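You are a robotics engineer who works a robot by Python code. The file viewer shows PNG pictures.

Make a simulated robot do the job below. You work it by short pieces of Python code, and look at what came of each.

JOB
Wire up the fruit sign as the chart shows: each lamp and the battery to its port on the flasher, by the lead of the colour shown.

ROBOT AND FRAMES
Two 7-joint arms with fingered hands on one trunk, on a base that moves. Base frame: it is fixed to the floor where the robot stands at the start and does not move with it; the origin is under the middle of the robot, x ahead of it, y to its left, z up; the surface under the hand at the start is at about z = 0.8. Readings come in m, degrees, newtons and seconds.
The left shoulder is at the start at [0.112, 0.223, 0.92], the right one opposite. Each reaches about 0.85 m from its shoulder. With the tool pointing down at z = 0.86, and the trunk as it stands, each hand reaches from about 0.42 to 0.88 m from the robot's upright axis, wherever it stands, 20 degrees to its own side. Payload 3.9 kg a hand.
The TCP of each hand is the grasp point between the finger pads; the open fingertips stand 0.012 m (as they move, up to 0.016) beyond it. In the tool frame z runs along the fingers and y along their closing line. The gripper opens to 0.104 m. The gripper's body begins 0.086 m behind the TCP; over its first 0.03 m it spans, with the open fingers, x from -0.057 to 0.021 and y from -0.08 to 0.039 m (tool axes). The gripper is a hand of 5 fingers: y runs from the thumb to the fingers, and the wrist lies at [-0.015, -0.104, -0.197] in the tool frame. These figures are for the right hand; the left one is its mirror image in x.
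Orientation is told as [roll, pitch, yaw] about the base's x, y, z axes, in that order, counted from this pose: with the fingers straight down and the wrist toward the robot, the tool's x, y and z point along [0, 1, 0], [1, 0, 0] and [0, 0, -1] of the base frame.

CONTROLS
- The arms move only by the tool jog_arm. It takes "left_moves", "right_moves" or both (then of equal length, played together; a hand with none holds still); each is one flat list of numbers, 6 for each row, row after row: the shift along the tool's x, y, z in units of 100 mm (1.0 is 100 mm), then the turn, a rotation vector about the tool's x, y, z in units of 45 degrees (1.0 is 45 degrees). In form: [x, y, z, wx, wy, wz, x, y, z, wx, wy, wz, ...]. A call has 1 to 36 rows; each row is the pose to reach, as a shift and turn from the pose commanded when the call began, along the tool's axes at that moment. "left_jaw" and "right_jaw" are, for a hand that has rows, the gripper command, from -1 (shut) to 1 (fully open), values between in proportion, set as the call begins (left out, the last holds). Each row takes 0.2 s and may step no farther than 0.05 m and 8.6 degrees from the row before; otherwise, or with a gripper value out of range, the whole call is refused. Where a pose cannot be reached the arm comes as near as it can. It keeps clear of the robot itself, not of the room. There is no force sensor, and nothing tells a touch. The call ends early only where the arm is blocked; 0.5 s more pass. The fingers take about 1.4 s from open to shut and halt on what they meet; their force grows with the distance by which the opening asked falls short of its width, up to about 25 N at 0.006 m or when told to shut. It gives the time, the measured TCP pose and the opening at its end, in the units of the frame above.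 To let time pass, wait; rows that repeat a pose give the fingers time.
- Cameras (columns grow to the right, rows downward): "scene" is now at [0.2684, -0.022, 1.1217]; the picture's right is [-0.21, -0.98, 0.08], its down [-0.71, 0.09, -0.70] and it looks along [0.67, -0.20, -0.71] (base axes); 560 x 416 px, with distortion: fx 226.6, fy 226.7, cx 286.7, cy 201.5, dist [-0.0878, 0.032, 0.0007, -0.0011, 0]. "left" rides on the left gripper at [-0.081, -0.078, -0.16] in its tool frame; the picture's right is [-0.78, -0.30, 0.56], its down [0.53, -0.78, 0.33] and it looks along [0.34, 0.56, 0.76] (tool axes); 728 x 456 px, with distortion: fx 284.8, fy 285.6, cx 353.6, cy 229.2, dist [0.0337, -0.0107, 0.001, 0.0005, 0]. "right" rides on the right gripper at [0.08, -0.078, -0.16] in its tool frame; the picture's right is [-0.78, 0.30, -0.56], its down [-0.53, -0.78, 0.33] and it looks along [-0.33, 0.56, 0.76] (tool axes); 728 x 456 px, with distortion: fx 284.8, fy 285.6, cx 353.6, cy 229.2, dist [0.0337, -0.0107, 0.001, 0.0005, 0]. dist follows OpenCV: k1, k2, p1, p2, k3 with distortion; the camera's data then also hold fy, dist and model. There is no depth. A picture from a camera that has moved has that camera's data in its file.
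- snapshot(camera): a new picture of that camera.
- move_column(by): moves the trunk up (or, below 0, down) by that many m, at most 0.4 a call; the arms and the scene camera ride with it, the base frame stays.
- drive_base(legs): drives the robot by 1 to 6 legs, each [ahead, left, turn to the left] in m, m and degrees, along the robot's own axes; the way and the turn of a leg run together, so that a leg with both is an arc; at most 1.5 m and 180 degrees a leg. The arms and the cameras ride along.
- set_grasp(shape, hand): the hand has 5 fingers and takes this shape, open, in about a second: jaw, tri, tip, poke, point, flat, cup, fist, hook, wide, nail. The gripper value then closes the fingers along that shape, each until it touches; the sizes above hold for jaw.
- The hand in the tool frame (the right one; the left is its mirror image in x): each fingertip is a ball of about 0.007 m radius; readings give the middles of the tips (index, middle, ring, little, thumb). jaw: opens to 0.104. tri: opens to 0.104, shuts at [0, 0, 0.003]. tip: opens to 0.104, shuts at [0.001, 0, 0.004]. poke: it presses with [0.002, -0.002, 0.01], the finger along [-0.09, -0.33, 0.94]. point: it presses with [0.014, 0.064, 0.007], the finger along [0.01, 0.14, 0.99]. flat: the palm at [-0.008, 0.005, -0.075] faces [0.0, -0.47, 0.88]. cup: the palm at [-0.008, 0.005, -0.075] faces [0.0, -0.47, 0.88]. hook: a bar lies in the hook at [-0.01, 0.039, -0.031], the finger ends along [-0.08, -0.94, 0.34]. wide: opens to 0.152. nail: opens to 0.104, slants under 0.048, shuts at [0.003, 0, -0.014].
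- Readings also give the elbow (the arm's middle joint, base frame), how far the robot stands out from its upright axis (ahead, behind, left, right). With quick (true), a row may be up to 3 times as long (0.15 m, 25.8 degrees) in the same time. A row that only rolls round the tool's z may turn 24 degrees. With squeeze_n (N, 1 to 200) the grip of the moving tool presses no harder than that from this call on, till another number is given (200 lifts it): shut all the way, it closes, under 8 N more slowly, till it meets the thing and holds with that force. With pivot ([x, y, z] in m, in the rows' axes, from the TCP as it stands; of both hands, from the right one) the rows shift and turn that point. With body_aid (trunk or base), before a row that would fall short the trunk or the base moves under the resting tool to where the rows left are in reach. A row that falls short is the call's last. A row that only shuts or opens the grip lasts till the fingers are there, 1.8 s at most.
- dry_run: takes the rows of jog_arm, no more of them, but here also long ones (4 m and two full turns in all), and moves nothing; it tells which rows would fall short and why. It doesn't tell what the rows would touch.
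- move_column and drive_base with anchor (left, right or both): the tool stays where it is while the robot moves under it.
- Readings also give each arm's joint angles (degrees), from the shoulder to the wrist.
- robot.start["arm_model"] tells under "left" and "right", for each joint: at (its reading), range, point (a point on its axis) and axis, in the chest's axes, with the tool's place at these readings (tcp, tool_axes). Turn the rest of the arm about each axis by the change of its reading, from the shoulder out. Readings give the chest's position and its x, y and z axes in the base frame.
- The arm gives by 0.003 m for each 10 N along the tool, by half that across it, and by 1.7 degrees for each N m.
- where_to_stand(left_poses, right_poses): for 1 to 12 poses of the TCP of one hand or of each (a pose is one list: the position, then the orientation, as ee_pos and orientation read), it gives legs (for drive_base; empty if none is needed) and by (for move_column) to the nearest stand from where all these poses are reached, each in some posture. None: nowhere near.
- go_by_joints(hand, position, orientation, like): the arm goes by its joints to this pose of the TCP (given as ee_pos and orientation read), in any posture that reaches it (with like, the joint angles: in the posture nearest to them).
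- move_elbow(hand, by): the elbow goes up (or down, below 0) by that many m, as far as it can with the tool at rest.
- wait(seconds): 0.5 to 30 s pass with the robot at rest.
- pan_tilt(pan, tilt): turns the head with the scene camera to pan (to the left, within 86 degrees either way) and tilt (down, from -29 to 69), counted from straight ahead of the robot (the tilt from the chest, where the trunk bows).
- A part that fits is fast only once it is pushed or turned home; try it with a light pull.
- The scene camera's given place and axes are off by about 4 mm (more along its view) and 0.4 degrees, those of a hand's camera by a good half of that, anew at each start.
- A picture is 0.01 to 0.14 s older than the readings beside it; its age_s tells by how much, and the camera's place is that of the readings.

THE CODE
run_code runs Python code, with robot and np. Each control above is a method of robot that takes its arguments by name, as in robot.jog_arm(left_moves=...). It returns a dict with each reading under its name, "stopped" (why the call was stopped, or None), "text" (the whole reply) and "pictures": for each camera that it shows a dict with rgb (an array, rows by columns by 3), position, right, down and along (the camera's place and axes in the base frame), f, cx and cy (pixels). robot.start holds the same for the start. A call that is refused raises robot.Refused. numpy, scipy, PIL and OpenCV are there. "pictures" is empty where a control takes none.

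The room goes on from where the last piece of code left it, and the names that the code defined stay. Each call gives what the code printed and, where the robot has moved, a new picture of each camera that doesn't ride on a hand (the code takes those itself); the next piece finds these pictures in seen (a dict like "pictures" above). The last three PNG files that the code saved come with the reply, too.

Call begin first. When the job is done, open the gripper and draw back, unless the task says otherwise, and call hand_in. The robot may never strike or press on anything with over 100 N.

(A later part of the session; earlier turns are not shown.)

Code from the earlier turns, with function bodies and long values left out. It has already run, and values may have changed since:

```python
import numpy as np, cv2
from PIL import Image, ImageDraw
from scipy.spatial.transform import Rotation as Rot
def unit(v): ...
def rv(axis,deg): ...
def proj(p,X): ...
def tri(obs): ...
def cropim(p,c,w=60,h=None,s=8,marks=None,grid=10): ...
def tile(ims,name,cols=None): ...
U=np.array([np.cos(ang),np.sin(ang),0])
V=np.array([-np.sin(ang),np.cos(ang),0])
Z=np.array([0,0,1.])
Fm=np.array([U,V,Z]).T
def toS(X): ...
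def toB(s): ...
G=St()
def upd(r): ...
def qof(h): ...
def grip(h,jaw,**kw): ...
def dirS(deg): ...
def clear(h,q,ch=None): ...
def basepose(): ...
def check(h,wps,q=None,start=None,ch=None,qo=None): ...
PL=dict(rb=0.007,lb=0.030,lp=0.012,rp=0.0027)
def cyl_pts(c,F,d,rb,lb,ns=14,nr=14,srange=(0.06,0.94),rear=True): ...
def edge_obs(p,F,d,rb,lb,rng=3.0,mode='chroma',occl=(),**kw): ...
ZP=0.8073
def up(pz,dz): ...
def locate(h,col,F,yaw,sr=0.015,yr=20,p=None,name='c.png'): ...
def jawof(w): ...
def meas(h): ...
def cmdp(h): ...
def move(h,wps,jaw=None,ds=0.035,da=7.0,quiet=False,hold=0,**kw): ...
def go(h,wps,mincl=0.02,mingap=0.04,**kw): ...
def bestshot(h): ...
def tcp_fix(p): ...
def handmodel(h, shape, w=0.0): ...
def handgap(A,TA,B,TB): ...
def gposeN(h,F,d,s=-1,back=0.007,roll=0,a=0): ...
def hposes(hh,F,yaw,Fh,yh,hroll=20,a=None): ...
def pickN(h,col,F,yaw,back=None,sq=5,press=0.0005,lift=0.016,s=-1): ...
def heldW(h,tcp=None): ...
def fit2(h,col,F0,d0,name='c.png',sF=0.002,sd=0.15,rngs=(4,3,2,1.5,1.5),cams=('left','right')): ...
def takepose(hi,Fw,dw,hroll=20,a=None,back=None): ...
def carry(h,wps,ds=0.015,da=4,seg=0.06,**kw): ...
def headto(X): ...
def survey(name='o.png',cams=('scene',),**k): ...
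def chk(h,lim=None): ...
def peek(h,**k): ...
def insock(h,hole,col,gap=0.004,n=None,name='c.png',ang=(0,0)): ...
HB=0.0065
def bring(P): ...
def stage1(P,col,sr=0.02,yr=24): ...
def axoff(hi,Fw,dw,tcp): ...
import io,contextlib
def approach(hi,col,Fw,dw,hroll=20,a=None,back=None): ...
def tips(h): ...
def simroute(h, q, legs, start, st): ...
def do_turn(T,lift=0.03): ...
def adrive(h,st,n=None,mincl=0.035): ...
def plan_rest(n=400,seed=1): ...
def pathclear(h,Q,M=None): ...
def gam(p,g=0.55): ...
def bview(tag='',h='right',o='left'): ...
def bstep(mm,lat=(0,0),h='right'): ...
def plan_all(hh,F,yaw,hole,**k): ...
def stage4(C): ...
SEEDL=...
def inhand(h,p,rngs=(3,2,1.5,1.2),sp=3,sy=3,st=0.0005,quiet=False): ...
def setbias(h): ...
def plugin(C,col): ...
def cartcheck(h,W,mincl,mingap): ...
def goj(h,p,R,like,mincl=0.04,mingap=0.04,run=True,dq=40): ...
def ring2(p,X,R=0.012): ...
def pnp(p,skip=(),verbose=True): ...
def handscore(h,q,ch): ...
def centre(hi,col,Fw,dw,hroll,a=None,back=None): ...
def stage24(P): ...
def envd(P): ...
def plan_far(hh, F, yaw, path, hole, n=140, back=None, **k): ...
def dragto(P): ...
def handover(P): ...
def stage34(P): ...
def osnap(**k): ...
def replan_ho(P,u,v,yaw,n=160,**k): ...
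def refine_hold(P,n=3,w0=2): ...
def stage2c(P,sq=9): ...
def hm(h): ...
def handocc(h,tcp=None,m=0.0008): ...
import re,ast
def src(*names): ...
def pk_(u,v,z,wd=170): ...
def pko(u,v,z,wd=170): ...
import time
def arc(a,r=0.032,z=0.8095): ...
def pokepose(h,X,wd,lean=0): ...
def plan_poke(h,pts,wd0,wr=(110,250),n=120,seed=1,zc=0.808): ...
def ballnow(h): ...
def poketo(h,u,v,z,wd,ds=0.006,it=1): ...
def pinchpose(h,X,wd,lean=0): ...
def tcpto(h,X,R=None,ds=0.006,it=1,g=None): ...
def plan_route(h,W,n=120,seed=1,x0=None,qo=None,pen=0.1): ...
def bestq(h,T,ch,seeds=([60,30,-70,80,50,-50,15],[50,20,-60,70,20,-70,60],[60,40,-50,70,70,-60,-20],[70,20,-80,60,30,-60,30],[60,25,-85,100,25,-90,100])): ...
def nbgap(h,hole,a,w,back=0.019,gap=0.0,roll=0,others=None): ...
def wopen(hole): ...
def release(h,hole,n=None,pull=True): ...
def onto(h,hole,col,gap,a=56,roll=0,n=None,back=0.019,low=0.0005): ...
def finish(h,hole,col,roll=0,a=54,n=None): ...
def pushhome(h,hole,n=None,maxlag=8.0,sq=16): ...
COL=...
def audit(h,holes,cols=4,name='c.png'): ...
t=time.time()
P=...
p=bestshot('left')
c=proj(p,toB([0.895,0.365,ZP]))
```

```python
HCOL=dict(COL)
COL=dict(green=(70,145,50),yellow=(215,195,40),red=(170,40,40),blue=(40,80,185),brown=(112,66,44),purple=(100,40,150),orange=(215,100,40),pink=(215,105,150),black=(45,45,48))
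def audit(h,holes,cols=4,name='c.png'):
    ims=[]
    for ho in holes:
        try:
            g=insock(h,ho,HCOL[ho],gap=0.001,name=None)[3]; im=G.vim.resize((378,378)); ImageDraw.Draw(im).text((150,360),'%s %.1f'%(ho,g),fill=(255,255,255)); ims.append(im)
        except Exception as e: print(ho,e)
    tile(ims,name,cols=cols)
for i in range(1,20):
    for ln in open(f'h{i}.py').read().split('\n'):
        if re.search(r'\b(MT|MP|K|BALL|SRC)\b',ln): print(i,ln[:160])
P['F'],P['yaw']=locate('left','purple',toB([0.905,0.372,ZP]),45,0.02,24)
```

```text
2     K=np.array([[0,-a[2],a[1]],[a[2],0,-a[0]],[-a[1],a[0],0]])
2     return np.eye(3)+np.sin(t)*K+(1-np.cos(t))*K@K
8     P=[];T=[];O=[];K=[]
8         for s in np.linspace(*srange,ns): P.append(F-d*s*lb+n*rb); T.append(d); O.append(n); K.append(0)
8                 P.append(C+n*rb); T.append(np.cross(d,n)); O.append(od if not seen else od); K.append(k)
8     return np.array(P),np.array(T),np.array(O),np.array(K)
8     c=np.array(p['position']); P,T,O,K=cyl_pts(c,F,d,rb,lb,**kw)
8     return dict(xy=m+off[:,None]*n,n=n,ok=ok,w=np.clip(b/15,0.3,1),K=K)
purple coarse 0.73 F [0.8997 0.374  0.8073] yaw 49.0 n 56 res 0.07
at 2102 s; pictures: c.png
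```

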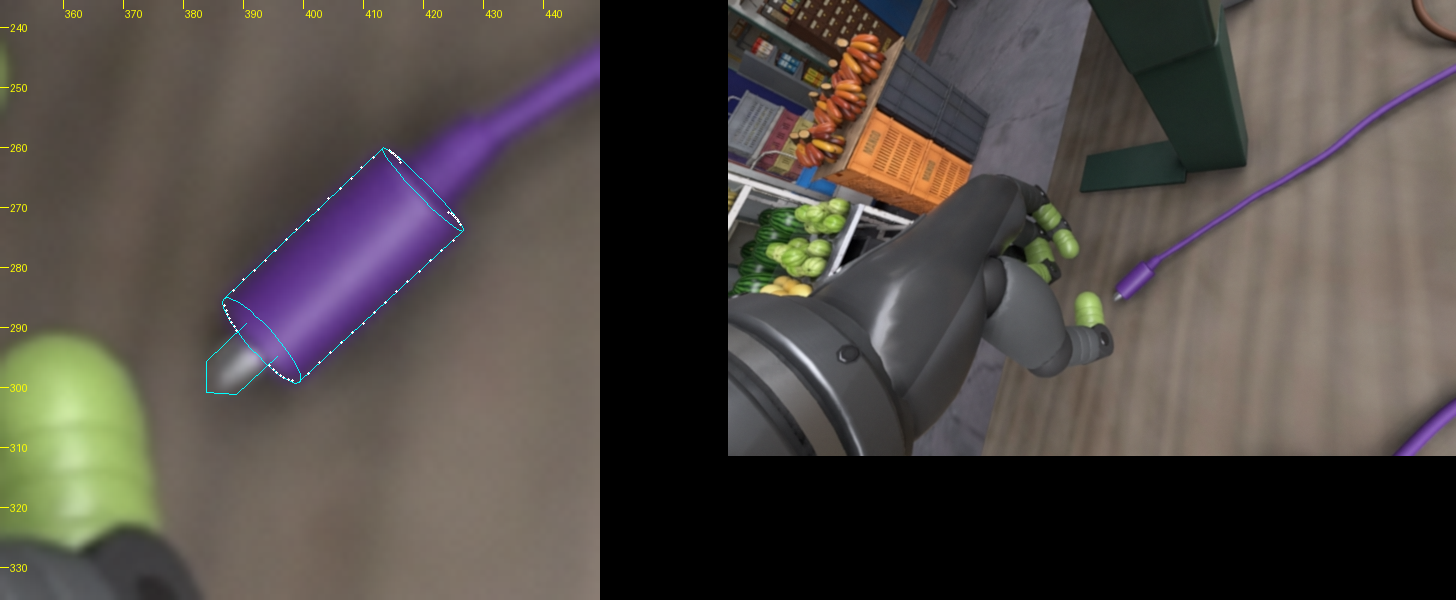

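```python
h='left'; pk=gposeN(h,P['F'],dirS(P['yaw']),-1,HB); gN=lambda u,v,z,y:gposeN(h,toB([u,v,z]),dirS(y),-1,HB)
P['legs'][0]=('go',up(pk,0.04)); P['legs'][1]=('go',gN(0.83,0.385,0.90,52))
c=check(h,[up(pk,0.03),pk]); print(c)
sc,QQ=simroute(h,c['q'],P['legs'],pk,basepose()); print(sc)
for (kind,_),a in zip(P['legs'],QQ): print('   ',kind,a[0].round(0),*a[1:])
assert sc>0.6 and c['cl'][0]>0.04
go(h,up(pk,0.04),quiet=True)
pickN(h,'purple',P['F'],P['yaw'],sq=7)
carry(h,[x for _,x in P['legs'][:3]],seg=0.1,mingap=0.03)
headto(toB([0.68,0.22,0.8])); survey(u0=0.42,u1=0.98,v0=-0.1,v1=0.58,res=0.0008)
```

```text
{'q': array([ 52.4659,  68.1417, -77.9265,  48.3311, 124.678 , -32.083 , -45.5708]), 'err': np.float64(0.0002), 'mar': 39, 'cl': (0.059, 'palm-table'), 'gap': 0.503}
0.9025452719461934
    go [ 59.  75. -80.  58. 119. -33. -37.] 1.22 (0.073, 'palm-sign') [0.56 0.53 1.15]
    go [ 63.  92. -84.  86. 100. -29. -11.] 1.3 (0.082, 'palm-sign') [0.51 0.59 1.21]
    go [ 68. 106. -75. 130.  63. -49.  46.] 0.9 (0.086, 'palm-sign') [0.45 0.63 1.25]
    drive [ 75.  59. -68.  81.  78. -58.   3.] 1.35 (0.086, 'palm-sign') [0.33 0.52 1.16]
    go [ 75.  46. -74. 107.  46. -78.  63.] 1.8 (0.165, 'palm-sign') [0.37 0.46 1.14]
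    go [ 74.  13. -77.  66.  61. -85.  59.] 1.98 (0.171, 'palm-sign') [0.41 0.27 1.11]
  near: F [0.9002 0.3735 0.8073] 49.0 res 0.05 n 50 off [-2.3  0.7  1.8]
  closed: heights 1.9 1.8 open 0.0073 back 6.4 res 0.06 n 36
  inhand dx [-0.5 -0.3 -0. ] rot [-1.1 -0.2] n 43 res 0.06 open 0.0073
  carry check {'q': array([ 69.0722, 103.9747, -77.864 , 128.5481,  62.6584, -50.6937,  45.0601]), 'err': np.float64(0.0001), 'mar': 15, 'cl': (0.078, 'cam-sign'), 'gap': 0.505}
  inhand dx [-0.5 -0.3  0. ] rot [-0.4 -0.4] n 43 res 0.03 open 0.0072
  inhand dx [-0.9 -0.6  0.1] rot [0.6 2.5] n 42 res 0.06 open 0.0076
  inhand dx [-1.  -0.4  0. ] rot [0.  1.2] n 43 res 0.06 open 0.0081
  inhand dx [-0.9 -0.5  0.4] rot [-0.8 -2.7] n 43 res 0.03 open 0.0069
  t 2117.2 [ 69. 104. -77. 129.  63. -51.  45.]
at 2119 s; pictures: scene, pick.png, carry.png, o.png
```

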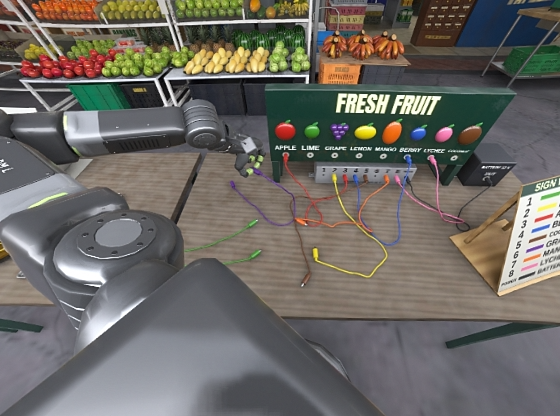

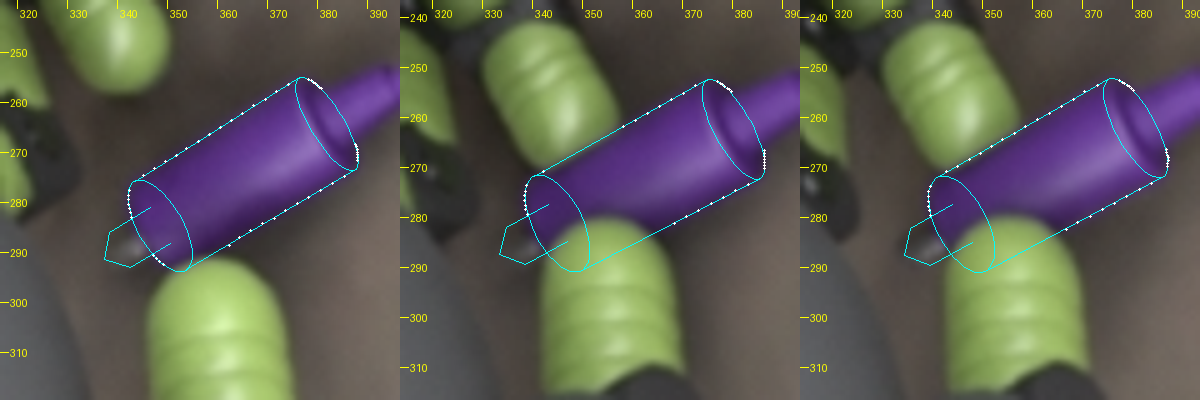

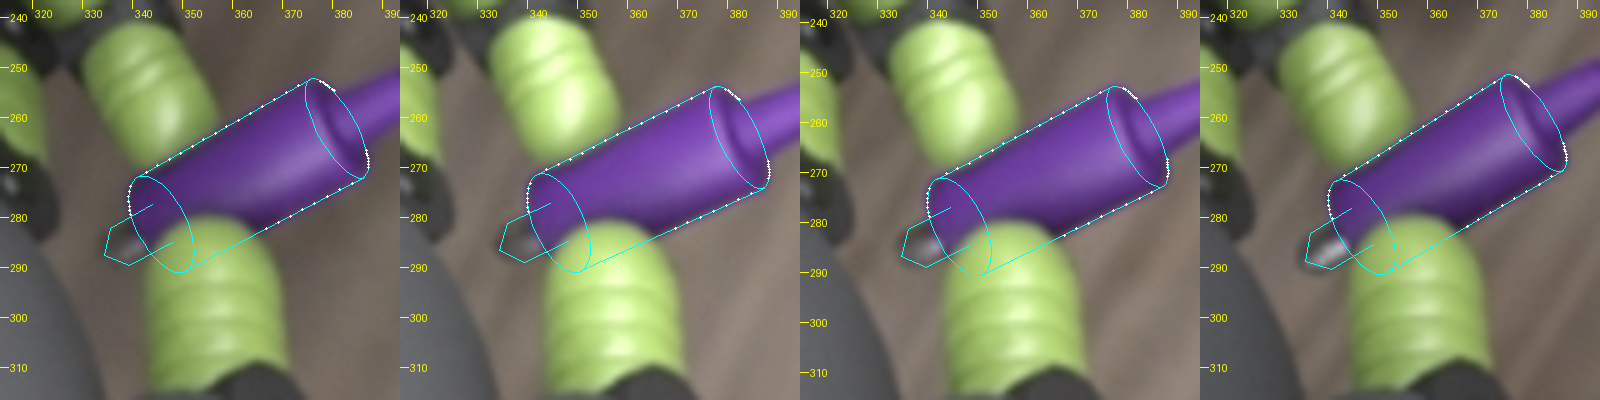

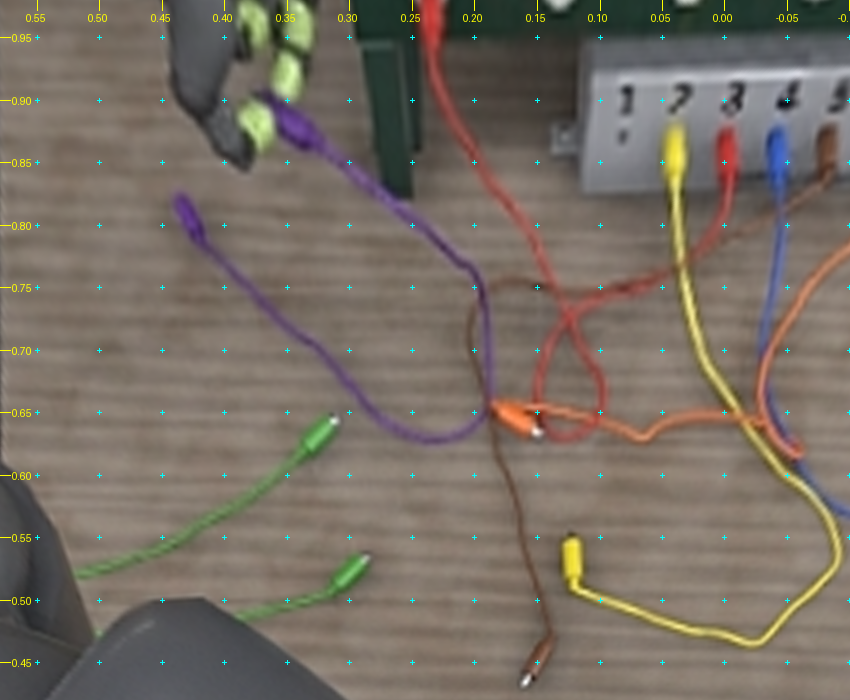

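```python
adrive('left',P['legs'][3][1])
carry('left',[x for _,x in P['legs'][4:]],seg=0.1,mingap=0.03)
headto(toB([0.64,0.1,0.8])); survey(u0=0.40,u1=0.95,v0=-0.2,v1=0.5,res=0.0008)
```

```text
base [  0.101   0.142 -30.   ] [ 69.  90. -73. 114.  70. -52.  31.] pred [ 71.  92. -73. 117.  70. -52.  32.] (0.085, 'palm-sign') tcp [0.683 0.309 0.986] 
  base [  0.063   0.109 -21.3  ] [ 71.  74. -70.  98.  75. -55.  17.] pred [ 73.  76. -70. 100.  75. -55.  17.] (0.083, 'palm-sign') tcp [0.683 0.307 0.986] 
  base [  0.026   0.079 -13.2  ] [ 74.  57. -68.  77.  79. -58.   1.] pred [ 76.  59. -69.  80.  79. -58.   2.] (0.079, 'palm-sign') tcp [0.686 0.303 0.986] 
  carry check {'q': array([ 72.6013,  11.792 , -77.2936,  61.9057,  62.3585, -84.0883,  56.8519]), 'err': np.float64(0.0001), 'mar': 31, 'cl': (0.116, 'palm-sign'), 'gap': 0.244}
  inhand dx [-0.3 -0.6  0.4] rot [0.2 0. ] n 42 res 0.04 open 0.0072
  inhand dx [-0.5 -0.4  0.3] rot [ 0.4 -0.6] n 41 res 0.07 open 0.008
  inhand dx [-0.4 -0.4  0.5] rot [ 0.4 -0.4] n 42 res 0.07 open 0.008
  inhand dx [-0.4 -0.4  0.5] rot [ 0.4 -0.8] n 43 res 0.08 open 0.008
  t 2135.1 [ 71.  13. -75.  64.  60. -86.  57.]
at 2136 s; pictures: scene, carry.png, o.png
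```

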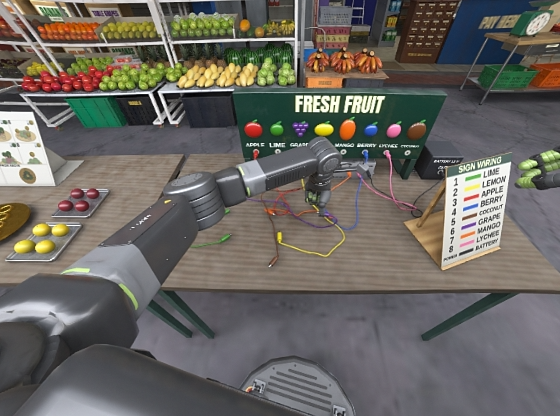

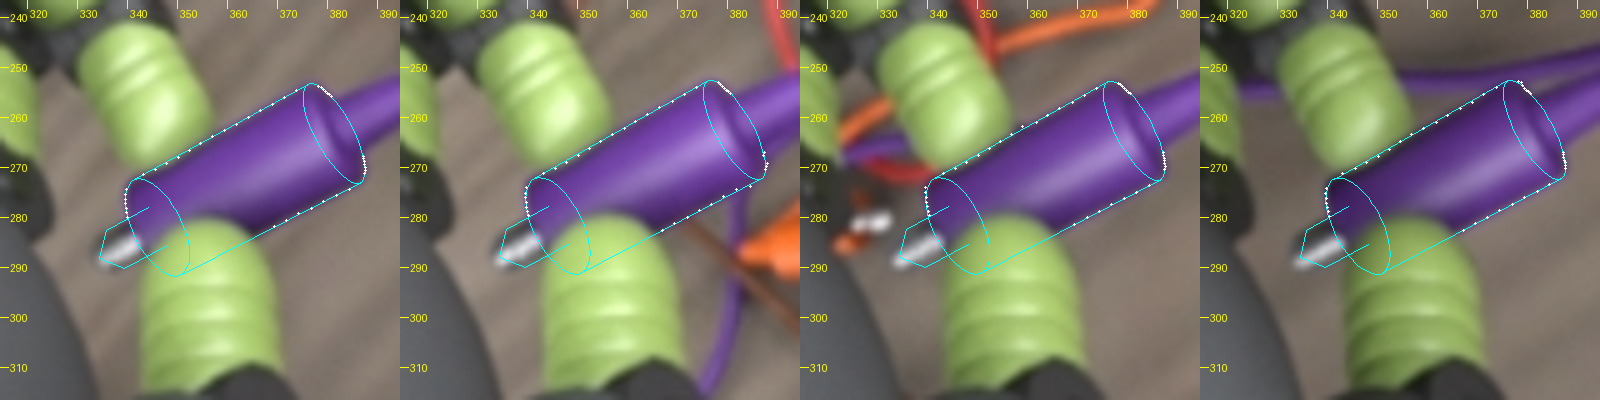

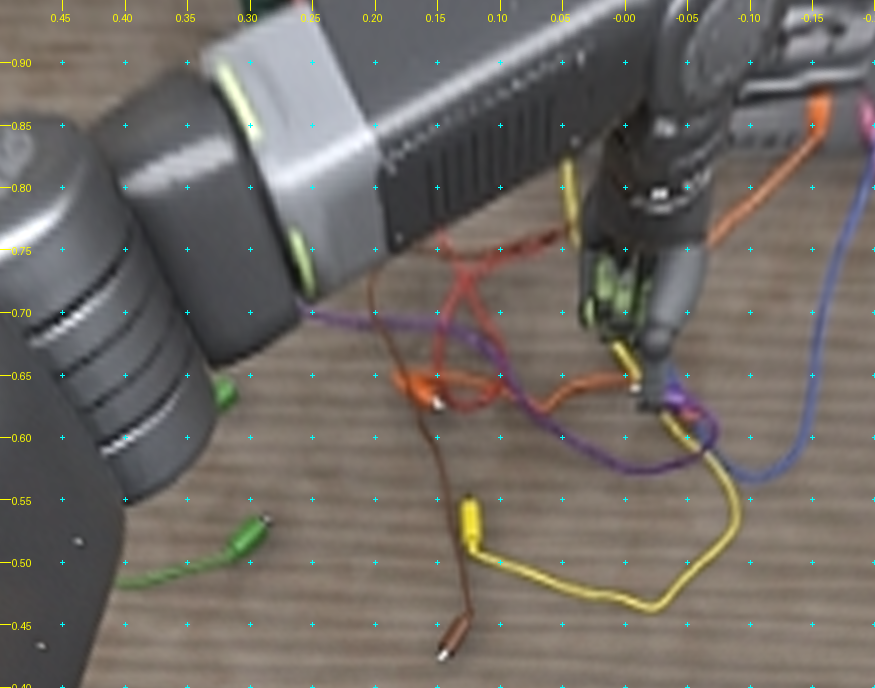

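```python
P['st']=P['st2']
handover(P)
```

```text
inhand dx [ 0.1 -0.5  0.5] rot [2.4 0.7] n 40 res 0.07 open 0.0079
  bring gap 30.2
  reach right [ 55.  44. -78.  94.  64.   7.  45.] ((0.0661, 'easel'), 0.013, 13) elbow off 0.032
    at [ 0.541 -0.076  0.964] [ 54.  44. -77.  94.  65.   7.  44.] t 2141.2
  fit2 F [0.5629 0.0015 0.8891] dF [-1.6  0.8 -0.4] yaw 82.1 pitch -9.1 n [41, 17] res 0.17 shifts [-1.1  1.3  1.7  0.5]
  gap 17.5
   near back 43.0 up -17.5 y 1.5 a 57.0 yaw 0.5 idx [ 9.2 19.8  4.1] mid [-9.6 20.3  3.7] th [  0.3 -20.5   2.8] t 2144.1
  gap 4.2
  spread of estimates [0.9 0.7 0.3]
   fine back 19.3 up -0.7 y 0.3 a 55.7 yaw 0.0 idx [ 9.2 19.8  4.1] mid [-9.6 20.3  3.7] th [  0.3 -20.5   2.8] t 2145.9
  closed idx [8.  5.  3.3] mid [-9.1  7.1  5.1] th [  0.3 -16.5   3.8] t 2148.2
   free back 20.8 up -0.7 y -0.3 a 62.1 yaw -0.2 idx [8.2 2.8 2.7] mid [-7.5  7.4  5.4] th [  0.9 -15.4   2.9] t 2151.8
   free back 21.1 up -2.2 y -0.5 a 61.2 yaw 3.7 idx [6.8 2.4 2.9] mid [-9.3  7.4  4.3] th [  0.7 -13.6   2.4] t 2153.6
  inhand dx [-1.   0.1 -0.2] rot [ 2.9 -1.6] n 31 res 0.24 open 0.0023
   more back 21.0 up -2.5 y -0.7 a 63.2 yaw 5.5 idx [7.4 1.7 2.4] mid [-9.2  6.   4.5] th [  0.2 -14.    2.7] t 2154.3
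   more back 20.9 up -2.0 y -1.7 a 59.6 yaw 1.4 idx [7.6 1.  2.2] mid [-7.7  4.6  5.2] th [ -0.7 -15.    3. ] t 2155.0
  inhand dx [-0.5  0.2 -0.3] rot [ 1.3 -4.4] n 25 res 0.25 open 0.0023
at 2155 s; pictures: scene, c.png, ho.png
```

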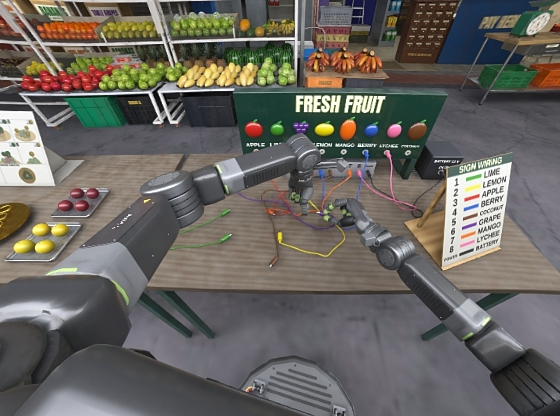

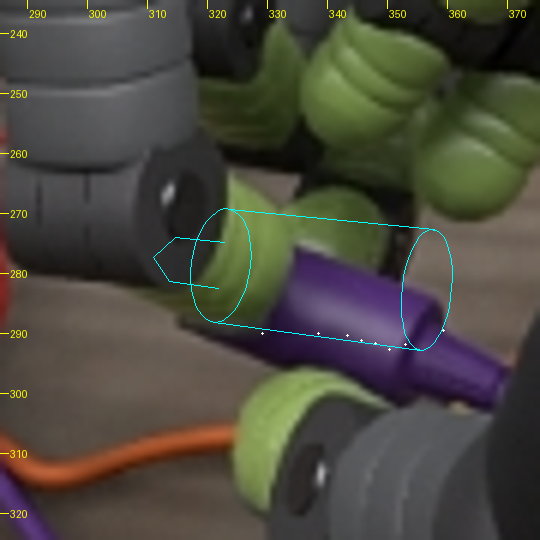

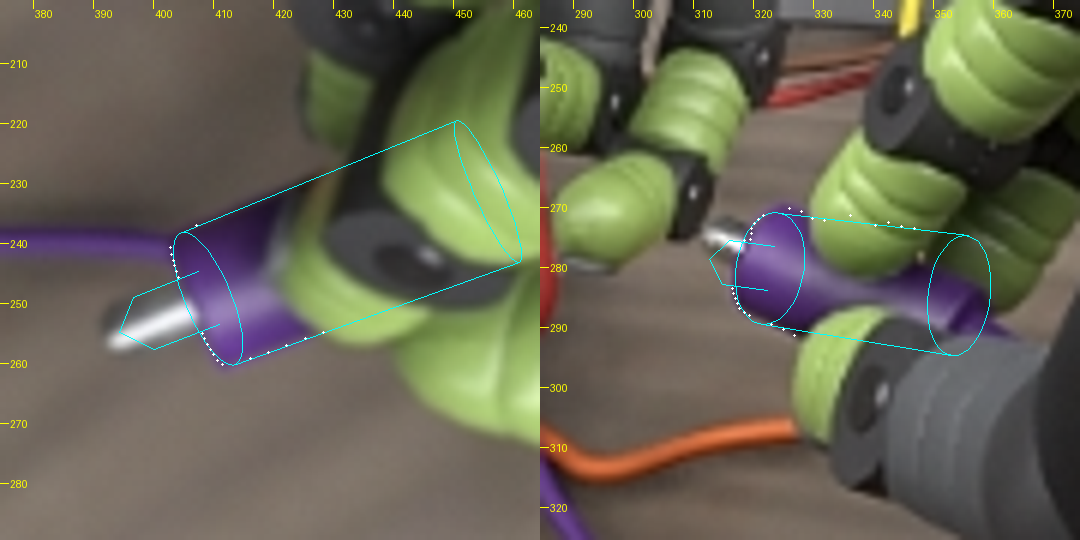

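```python
src('fit2','approach','logho','centre','axoff'); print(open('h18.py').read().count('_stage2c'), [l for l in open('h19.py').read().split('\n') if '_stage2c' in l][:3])
pr=bestshot('right'); pl=bestshot('left')
tile([cropim(pl,(425,245),90,90,8),cropim(pr,(335,280),90,90,8)],'c.png')
```

```text
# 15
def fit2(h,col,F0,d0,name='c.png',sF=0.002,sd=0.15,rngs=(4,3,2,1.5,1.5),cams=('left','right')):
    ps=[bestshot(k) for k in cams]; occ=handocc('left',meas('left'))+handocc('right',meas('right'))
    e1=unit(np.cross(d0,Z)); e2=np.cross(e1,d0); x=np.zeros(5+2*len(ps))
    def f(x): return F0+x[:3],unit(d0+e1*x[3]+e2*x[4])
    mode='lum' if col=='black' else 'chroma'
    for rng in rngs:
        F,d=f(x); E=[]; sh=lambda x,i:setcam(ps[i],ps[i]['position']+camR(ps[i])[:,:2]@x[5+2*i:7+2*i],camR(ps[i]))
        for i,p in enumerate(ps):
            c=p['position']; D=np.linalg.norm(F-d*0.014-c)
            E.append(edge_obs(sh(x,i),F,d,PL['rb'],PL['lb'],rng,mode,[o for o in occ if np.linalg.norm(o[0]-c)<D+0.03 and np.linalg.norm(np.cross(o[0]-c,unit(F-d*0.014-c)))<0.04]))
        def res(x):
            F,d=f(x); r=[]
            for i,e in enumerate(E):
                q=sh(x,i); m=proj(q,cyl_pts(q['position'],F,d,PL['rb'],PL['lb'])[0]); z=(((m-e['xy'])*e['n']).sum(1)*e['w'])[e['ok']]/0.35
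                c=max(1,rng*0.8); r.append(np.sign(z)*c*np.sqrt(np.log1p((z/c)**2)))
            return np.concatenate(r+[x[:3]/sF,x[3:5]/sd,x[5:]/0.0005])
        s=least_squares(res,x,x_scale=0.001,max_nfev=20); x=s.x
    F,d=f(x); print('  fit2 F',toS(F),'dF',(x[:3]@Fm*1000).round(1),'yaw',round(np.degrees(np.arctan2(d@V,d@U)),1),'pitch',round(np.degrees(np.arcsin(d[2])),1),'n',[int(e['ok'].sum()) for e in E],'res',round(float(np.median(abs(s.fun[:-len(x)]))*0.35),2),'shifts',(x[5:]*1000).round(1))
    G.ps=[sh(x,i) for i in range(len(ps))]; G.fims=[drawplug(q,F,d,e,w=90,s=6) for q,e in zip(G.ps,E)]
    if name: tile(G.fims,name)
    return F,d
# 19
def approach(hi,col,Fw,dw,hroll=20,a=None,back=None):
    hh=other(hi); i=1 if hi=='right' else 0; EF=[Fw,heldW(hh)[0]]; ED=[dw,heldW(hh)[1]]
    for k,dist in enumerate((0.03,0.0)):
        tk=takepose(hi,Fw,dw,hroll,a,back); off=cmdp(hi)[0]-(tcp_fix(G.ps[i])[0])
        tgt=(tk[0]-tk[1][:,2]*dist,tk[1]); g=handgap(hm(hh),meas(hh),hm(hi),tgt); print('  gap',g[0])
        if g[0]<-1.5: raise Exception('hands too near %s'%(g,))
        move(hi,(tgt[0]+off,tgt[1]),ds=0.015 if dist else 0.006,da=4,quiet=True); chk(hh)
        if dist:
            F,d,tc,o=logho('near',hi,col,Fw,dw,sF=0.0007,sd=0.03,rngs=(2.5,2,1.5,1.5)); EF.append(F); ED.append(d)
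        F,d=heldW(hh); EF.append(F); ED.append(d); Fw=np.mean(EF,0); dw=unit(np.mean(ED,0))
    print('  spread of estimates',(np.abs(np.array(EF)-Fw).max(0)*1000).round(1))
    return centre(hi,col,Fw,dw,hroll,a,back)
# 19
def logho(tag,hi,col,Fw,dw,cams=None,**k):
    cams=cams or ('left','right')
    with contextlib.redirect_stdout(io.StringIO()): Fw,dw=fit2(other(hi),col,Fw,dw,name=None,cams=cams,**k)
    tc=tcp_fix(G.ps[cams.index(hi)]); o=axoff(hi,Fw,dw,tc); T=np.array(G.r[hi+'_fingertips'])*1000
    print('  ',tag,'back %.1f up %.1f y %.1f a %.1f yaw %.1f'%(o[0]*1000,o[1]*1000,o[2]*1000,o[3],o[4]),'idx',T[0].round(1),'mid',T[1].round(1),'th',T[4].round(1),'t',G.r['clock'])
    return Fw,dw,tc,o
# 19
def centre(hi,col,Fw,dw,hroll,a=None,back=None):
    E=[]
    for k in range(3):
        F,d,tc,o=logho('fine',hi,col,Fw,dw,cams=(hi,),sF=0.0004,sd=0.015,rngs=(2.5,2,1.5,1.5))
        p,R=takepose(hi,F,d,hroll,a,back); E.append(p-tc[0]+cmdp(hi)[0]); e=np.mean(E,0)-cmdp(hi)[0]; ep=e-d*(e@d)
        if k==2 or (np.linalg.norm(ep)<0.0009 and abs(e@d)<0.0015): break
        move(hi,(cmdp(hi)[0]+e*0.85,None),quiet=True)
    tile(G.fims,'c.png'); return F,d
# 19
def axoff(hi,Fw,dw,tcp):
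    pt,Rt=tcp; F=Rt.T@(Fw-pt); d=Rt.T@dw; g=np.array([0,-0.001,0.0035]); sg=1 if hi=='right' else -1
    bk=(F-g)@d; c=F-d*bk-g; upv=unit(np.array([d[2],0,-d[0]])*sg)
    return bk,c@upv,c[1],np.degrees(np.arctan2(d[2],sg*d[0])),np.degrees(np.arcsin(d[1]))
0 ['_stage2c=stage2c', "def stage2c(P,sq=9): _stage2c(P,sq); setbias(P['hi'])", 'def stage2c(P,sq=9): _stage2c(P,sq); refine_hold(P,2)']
at 2155 s; pictures: c.png
```

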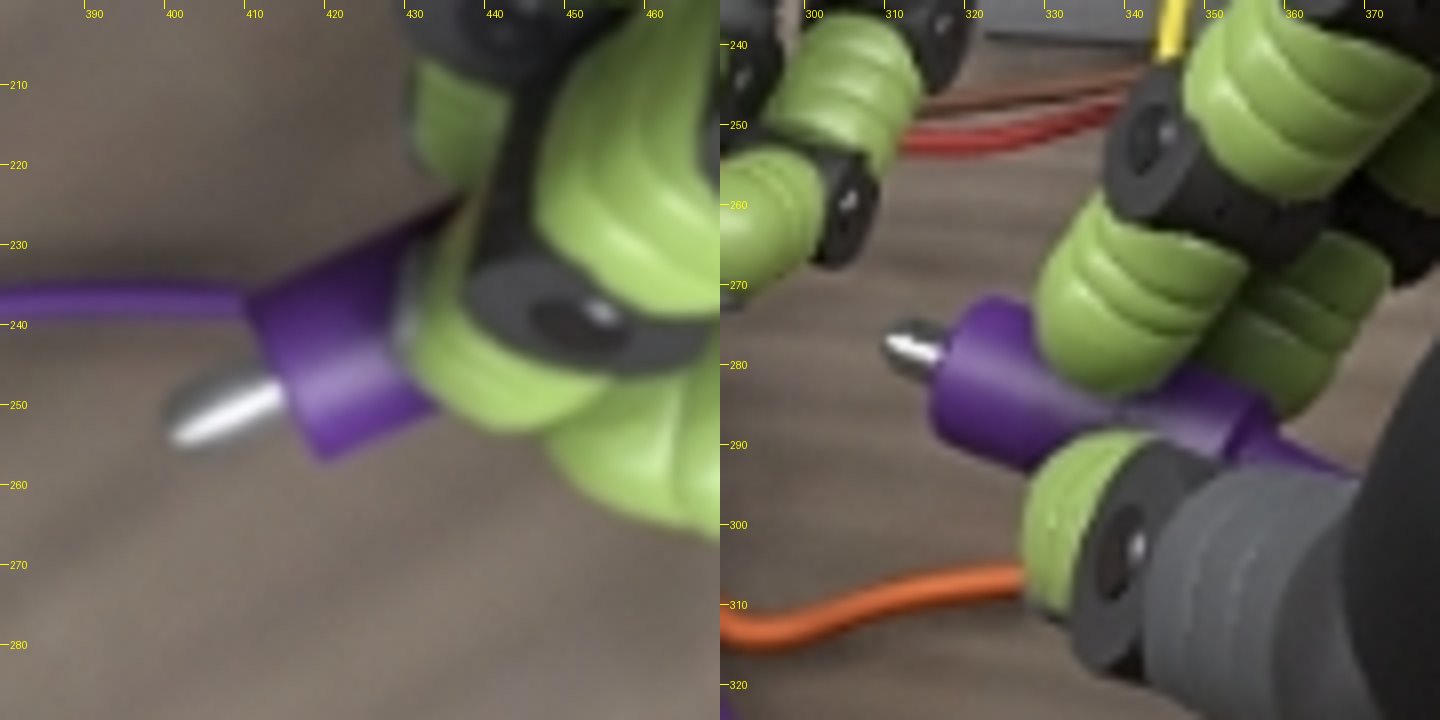

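```python
Xt,r1=tri([(pl,400,252.3),(pr,309.8,277.2)]); Xf,r2=tri([(pl,414.6,247),(pr,322,281.3)]); print(toS(Xt),r1,toS(Xf),r2,np.linalg.norm(Xt-Xf))
d0=unit(Xt-Xf); print(np.degrees(np.arctan2(d0@V,d0@U)),np.degrees(np.arcsin(d0[2])))
Fw,dw=fit2('left','purple',Xf,d0,sF=0.0015,sd=0.15,rngs=(3,2.5,2,1.5,1.5))
tc=tcp_fix(G.ps[1]); print(np.round(axoff('right',Fw,dw,tc),4), tips('right'),G.r['right_opening'])
```

```text
[0.5679 0.0119 0.8883] [[-0.5, 0.7], [0.7, 0.1]] [0.5655 0.0022 0.8874] [[0.3, -0.5], [-0.5, -0.0]] 0.009991686720387789
76.3831031563396 5.5959869319642355
  fit2 F [0.565  0.0022 0.888 ] dF [-0.5  0.   0.7] yaw 78.0 pitch 6.2 n [21, 34] res 0.06 shifts [ 0.2  0.2  0.1 -0.1]
[ 0.0202 -0.0054 -0.0035 48.1813  8.1294] idx [7.6 1.  2.2] mid [-7.7  4.6  5.2] th [ -0.7 -15.    3. ] t 2155.0 0.0023
at 2155 s; pictures: c.png
```

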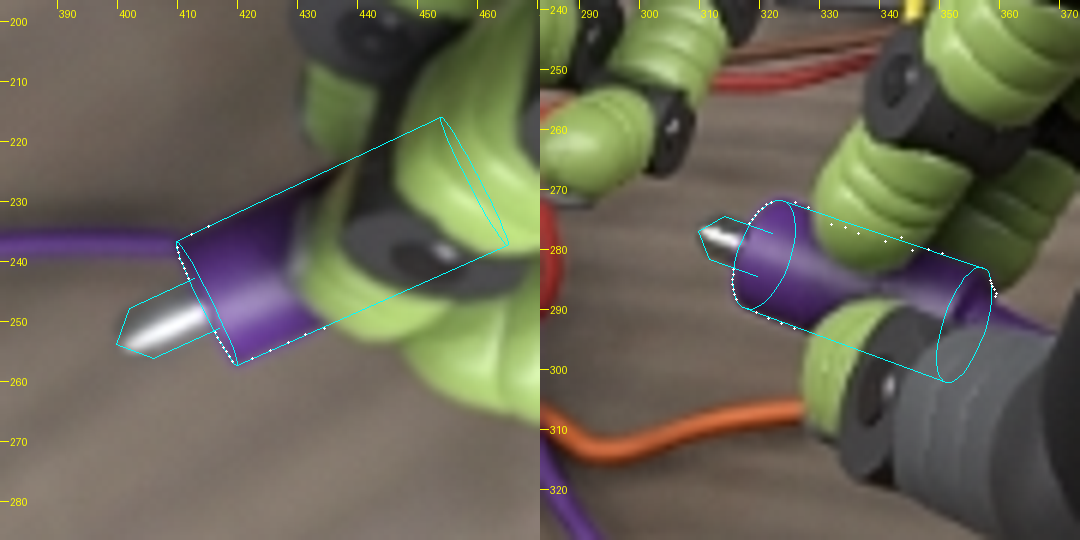

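```python
import glob
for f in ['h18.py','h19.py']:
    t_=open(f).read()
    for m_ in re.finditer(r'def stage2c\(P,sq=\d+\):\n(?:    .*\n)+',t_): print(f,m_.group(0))
src('refine_hold','takepose','heldW')
tk=gposeN('left',Fw,dw,-1,HB,roll=P['hroll']); tl_=tcp_fix(G.ps[0]); print(((tk[0]-tl_[0])@Fm*1000).round(1),np.degrees(Rot.from_matrix(tk[1]@tl_[1].T).magnitude()),G.r['left_opening'])
print(handgap(handmodel('left','nail',0.006),tk,handmodel('right','tri',-0.003),tc))
```

```text
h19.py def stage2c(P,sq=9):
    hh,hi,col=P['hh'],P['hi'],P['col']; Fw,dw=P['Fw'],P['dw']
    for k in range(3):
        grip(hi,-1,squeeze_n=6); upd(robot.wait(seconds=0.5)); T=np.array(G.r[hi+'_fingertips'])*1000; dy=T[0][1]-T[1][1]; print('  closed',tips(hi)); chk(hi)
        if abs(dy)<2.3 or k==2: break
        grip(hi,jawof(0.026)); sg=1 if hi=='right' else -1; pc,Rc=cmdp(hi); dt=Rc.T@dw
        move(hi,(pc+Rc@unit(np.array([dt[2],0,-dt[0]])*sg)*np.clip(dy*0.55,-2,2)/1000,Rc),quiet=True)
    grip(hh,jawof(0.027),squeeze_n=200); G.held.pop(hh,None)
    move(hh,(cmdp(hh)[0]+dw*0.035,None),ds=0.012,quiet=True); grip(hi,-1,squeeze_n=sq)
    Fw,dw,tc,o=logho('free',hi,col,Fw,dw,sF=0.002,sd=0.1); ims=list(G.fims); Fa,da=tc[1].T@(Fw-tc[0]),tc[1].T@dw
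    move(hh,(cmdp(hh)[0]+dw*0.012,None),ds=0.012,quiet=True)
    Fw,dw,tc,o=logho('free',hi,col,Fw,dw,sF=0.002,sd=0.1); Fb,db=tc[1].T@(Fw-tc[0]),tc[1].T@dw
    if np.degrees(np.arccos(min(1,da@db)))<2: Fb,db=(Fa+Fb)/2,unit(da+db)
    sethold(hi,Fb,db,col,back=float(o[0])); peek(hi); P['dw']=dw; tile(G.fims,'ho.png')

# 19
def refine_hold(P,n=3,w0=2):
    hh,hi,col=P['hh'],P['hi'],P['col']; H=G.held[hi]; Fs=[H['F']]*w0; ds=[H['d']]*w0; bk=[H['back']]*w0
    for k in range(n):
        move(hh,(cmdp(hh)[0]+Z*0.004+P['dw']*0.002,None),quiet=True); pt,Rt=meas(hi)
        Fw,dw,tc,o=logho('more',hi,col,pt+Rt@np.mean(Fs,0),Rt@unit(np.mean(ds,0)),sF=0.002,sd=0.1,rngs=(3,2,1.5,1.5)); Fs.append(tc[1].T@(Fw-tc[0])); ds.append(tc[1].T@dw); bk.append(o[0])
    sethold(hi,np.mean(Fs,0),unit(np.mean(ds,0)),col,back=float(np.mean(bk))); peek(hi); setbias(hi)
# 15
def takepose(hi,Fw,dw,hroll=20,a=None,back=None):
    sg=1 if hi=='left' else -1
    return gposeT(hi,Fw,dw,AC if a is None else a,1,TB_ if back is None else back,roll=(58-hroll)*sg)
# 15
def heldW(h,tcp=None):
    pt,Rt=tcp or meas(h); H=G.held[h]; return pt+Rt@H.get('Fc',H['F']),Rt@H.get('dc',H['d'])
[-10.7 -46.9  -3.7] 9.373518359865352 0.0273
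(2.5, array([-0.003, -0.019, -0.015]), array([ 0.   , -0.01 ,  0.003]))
at 2155 s; pictures: none, as the robot has not moved
```

```python
hh='left'; hi='right'; col='purple'
for dist in (0.022,0.0):
    tk=gposeN(hh,Fw,dw,-1,HB-0.0005,roll=P['hroll']); tl_=tcp_fix(G.ps[0]); off=cmdp(hh)[0]-tl_[0]
    move(hh,(tk[0]+dw*dist+off,tk[1]),ds=0.006,da=3,quiet=True); chk(hi)
    Fw,dw=fit2(hh,col,Fw,dw,sF=0.001,sd=0.03,rngs=(2.5,2,1.5,1.5))
tk=gposeN(hh,Fw,dw,-1,HB-0.0005,roll=P['hroll']); tl_=tcp_fix(G.ps[0]); print('err',((tk[0]-tl_[0])@tl_[1]*1000).round(1),G.r['right_opening'])
```

```text
fit2 F [0.5651 0.0022 0.8882] dF [0.1 0.  0.2] yaw 77.5 pitch 5.3 n [14, 33] res 0.09 shifts [ 0.5  0.1 -0.1 -0.2]
  fit2 F [0.5659 0.0019 0.8877] dF [ 0.8 -0.3 -0.5] yaw 77.5 pitch 5.4 n [11, 11] res 0.1 shifts [ 0.1  0.5  0.2 -0.1]
err [-0.6 -0.3 -2. ] 0.0015
at 2159 s; pictures: scene, c.png
```

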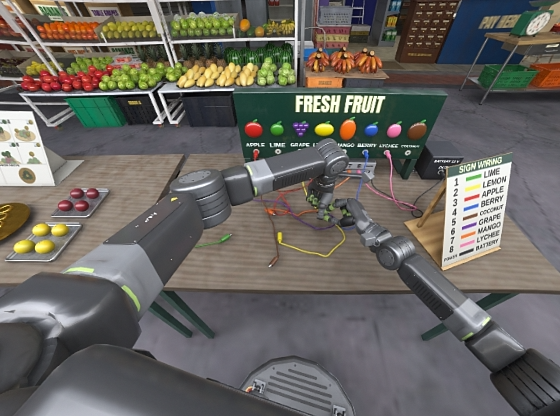

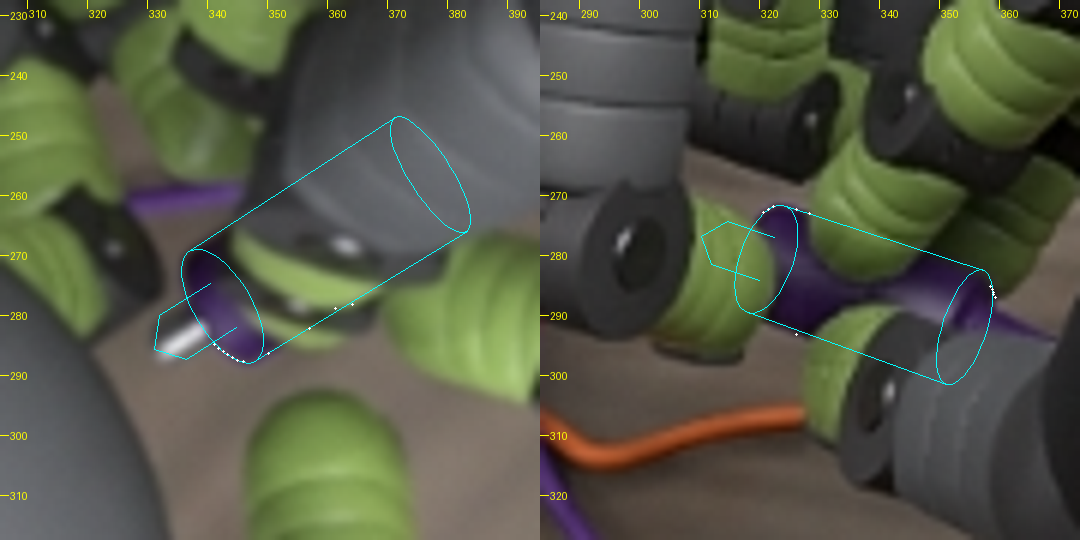

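```python
pc,Rc=cmdp(hh); move(hh,(pc+Rc@np.array([-0.0004,0,-0.0012]),Rc),quiet=True)
grip(hh,-1,squeeze_n=7); upd(robot.wait(seconds=0.5)); print('left open',G.r['left_opening'],tips(hh))
assert G.r['left_opening']>0.004
grip(hi,jawof(0.026),squeeze_n=200); G.held.pop(hi,None); pc,Rc=cmdp(hi); move(hi,(pc-Rc[:,2]*0.045,Rc),ds=0.01,quiet=True)
print('left open',G.r['left_opening'])
pl=bestshot('left'); pr=bestshot('right'); tile([cropim(pl,(362,272),90,90,7),cropim(pr,proj(pr,Fw-dw*0.012),90,90,7)],'c.png')
```

```text
left open 0.0082 idx [ -2.9  10.2 -13.4] mid [  7.1  -3.8 -57.3] th [ -2.2 -12.1 -14.1] t 2161.5
left open 0.0076
at 2165 s; pictures: scene, c.png
```

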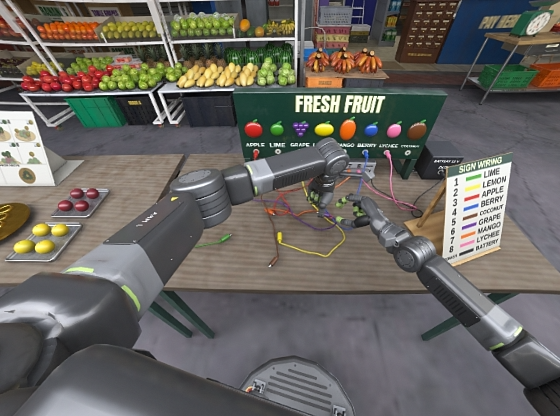

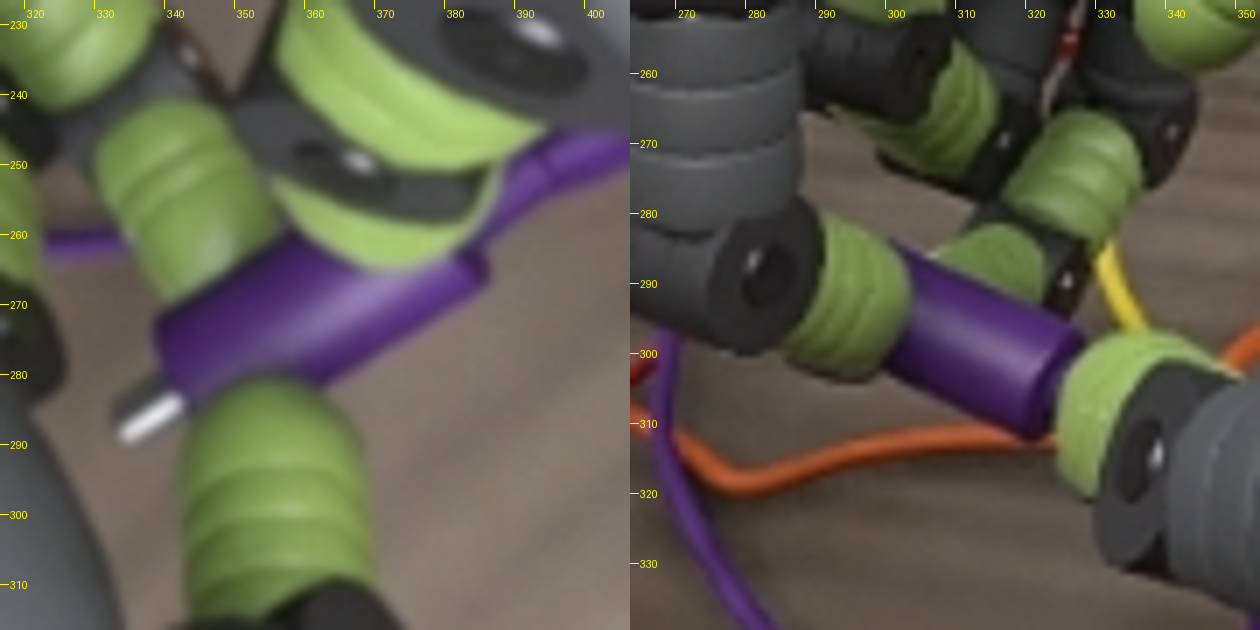

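```python
code='''
def fitscore(F,d,col):
    s=0; n=[]
    occ=handocc('left',meas('left'))+handocc('right',meas('right'))
    for q in G.ps:
        c=q['position']; D=np.linalg.norm(F-d*0.014-c)
        e=edge_obs(q,F,d,PL['rb'],PL['lb'],1.5,'lum' if col=='black' else 'chroma',[o for o in occ if np.linalg.norm(o[0]-c)<D+0.03 and np.linalg.norm(np.cross(o[0]-c,unit(F-d*0.014-c)))<0.04])
        m=proj(q,cyl_pts(c,F,d,PL['rb'],PL['lb'])[0]); z=((m-e['xy'])*e['n']).sum(1)[e['ok']]; k=float(np.exp(-(z/0.35)**2).sum()); s+=k; n.append(round(k,1))
    return s,n
def fit2m(hh,col,F0,d0,back=0.007):
    global bestshot
    cache={k:bestshot(k) for k in ('left','right')}; old=bestshot; bestshot=lambda k:cache[k]; out=[]
    try:
        e1=unit(np.cross(d0,Z)); C0=F0-d0*back
        for dp in (0,8,16,-8):
            d=rv(e1,dp)@d0
            with contextlib.redirect_stdout(io.StringIO()): F,d=fit2(hh,col,C0+d*back,d,name=None,sF=0.0015)
            s,n=fitscore(F,d,col); out.append((s,n,F,d,G.ps,G.fims))
    finally: bestshot=old
    print('  starts',[(o[1],round(np.degrees(np.arcsin(o[3][2])),1)) for o in out])
    s,n,F,d,G.ps,G.fims=max(out,key=lambda o:o[0]); tile(G.fims,'c.png')
    print('  fit2m F',toS(F),'yaw',round(np.degrees(np.arctan2(d@V,d@U)),1),'pitch',round(np.degrees(np.arcsin(d[2])),1),n)
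    if min(n)<11: raise Exception('poor fit')
    tc=tcp_fix(G.ps[0 if hh=='left' else 1]); G.held[hh]=dict(F=tc[1].T@(F-tc[0]),d=tc[1].T@d,back=back,col=col,a=0,s=-1,op=G.r[hh+'_opening'])
    return F,d
def handover(P,br=True):
    hh,hi,col=P['hh'],P['hi'],P['col']
    if br: peek(hh,sp=5); bring(P); chk(hh)
    Fw,dw=fit2m(hh,col,*heldW(hh))
    P['Fw'],P['dw']=approach(hi,col,Fw,dw,P['hroll'])
def stage2a(P):
    hh,hi,col=P['hh'],P['hi'],P['col']; HP,IP=hposes(hh,P['F'],P['yaw'],P['Fh'],P['yh'],P['hroll'])
    pickN(hh,col,P['F'],P['yaw'],sq=7)
    go(hh,[HP[2],HP[3]],ds=0.012,da=4,mingap=-0.05); chk(hh); handover(P)
'''
open('h20.py','a').write(code); exec(code)
pc,Rc=cmdp(hi); move(hi,(pc-Rc[:,2]*0.022,Rc),ds=0.01,quiet=True)
Fw,dw=fit2m(hh,col,Fw,dw)
```

```text
starts [([30.3, 19.2], np.float64(8.8)), ([30.6, 19.2], np.float64(9.4)), ([30.8, 19.2], np.float64(10.0)), ([29.9, 19.0], np.float64(8.1))]
  fit2m F [0.5641 0.0009 0.8888] yaw 77.6 pitch 10.0 [30.8, 19.2]
at 2167 s; pictures: scene, c.png
```

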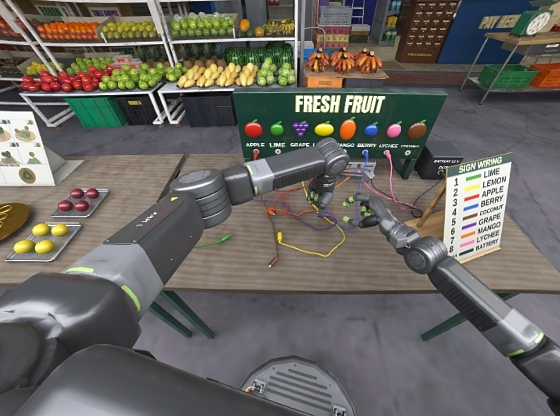

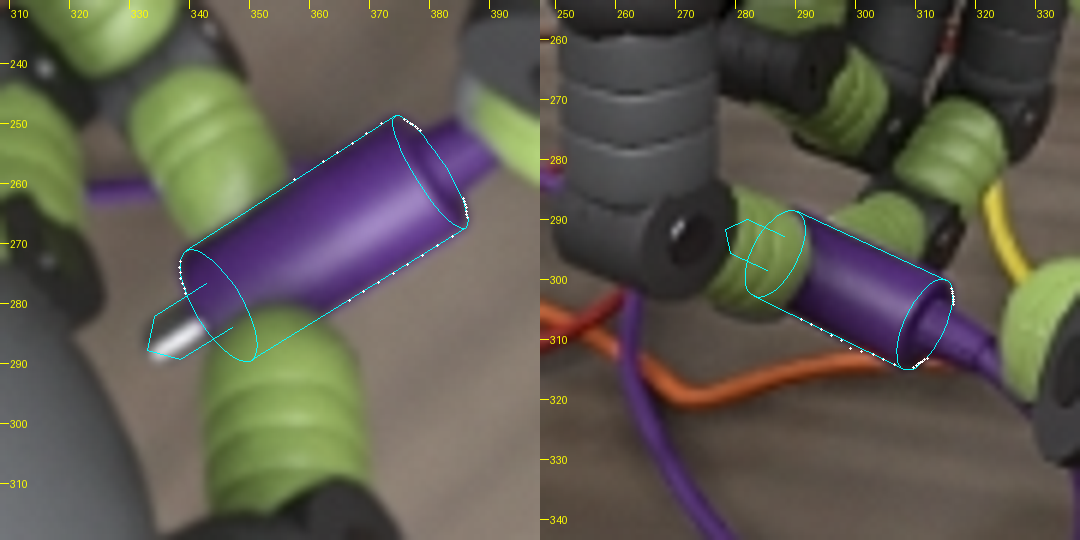

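```python
pc,Rc=cmdp(hh); dR=rv(np.cross(dw,Z),-5); move(hh,(Fw+dR@(pc-Fw)+Z*0.008,dR@Rc),ds=0.004,da=2.5,quiet=True)
Fw,dw=fit2m(hh,col,*heldW(hh)); tk=takepose(hi,Fw,dw,P['hroll']); print(check(hi,[(tk[0]-tk[1][:,2]*0.03,tk[1]),tk]))
P['Fw'],P['dw']=approach(hi,col,Fw,dw,P['hroll'])
```

```text
starts [([31.0, 19.3], np.float64(5.6)), ([31.2, 19.3], np.float64(6.1)), ([31.4, 19.3], np.float64(6.5)), ([30.7, 19.3], np.float64(5.2))]
  fit2m F [0.5651 0.0013 0.8969] yaw 77.6 pitch 6.5 [31.4, 19.3]
{'q': array([ 33.3373,  26.0266, -57.8974,  82.6098,  58.48  ,   7.1441,  33.5061]), 'err': np.float64(0.0001), 'mar': 49, 'cl': (0.062, 'wrist-table'), 'gap': -0.045}
  gap 26.8
   near back 45.3 up -16.3 y -2.7 a 57.7 yaw 2.3 idx [ 9.3 20.6  4.7] mid [-9.1 19.8  4. ] th [  0.1 -21.3   3.1] t 2173.1
  gap 6.6
  spread of estimates [0.5 0.2 0.2]
   fine back 17.7 up -0.3 y 0.7 a 55.7 yaw 0.2 idx [ 9.3 20.6  4.7] mid [-9.1 19.8  4. ] th [  0.1 -21.3   3.1] t 2175.2
at 2175 s; pictures: scene, c.png
```

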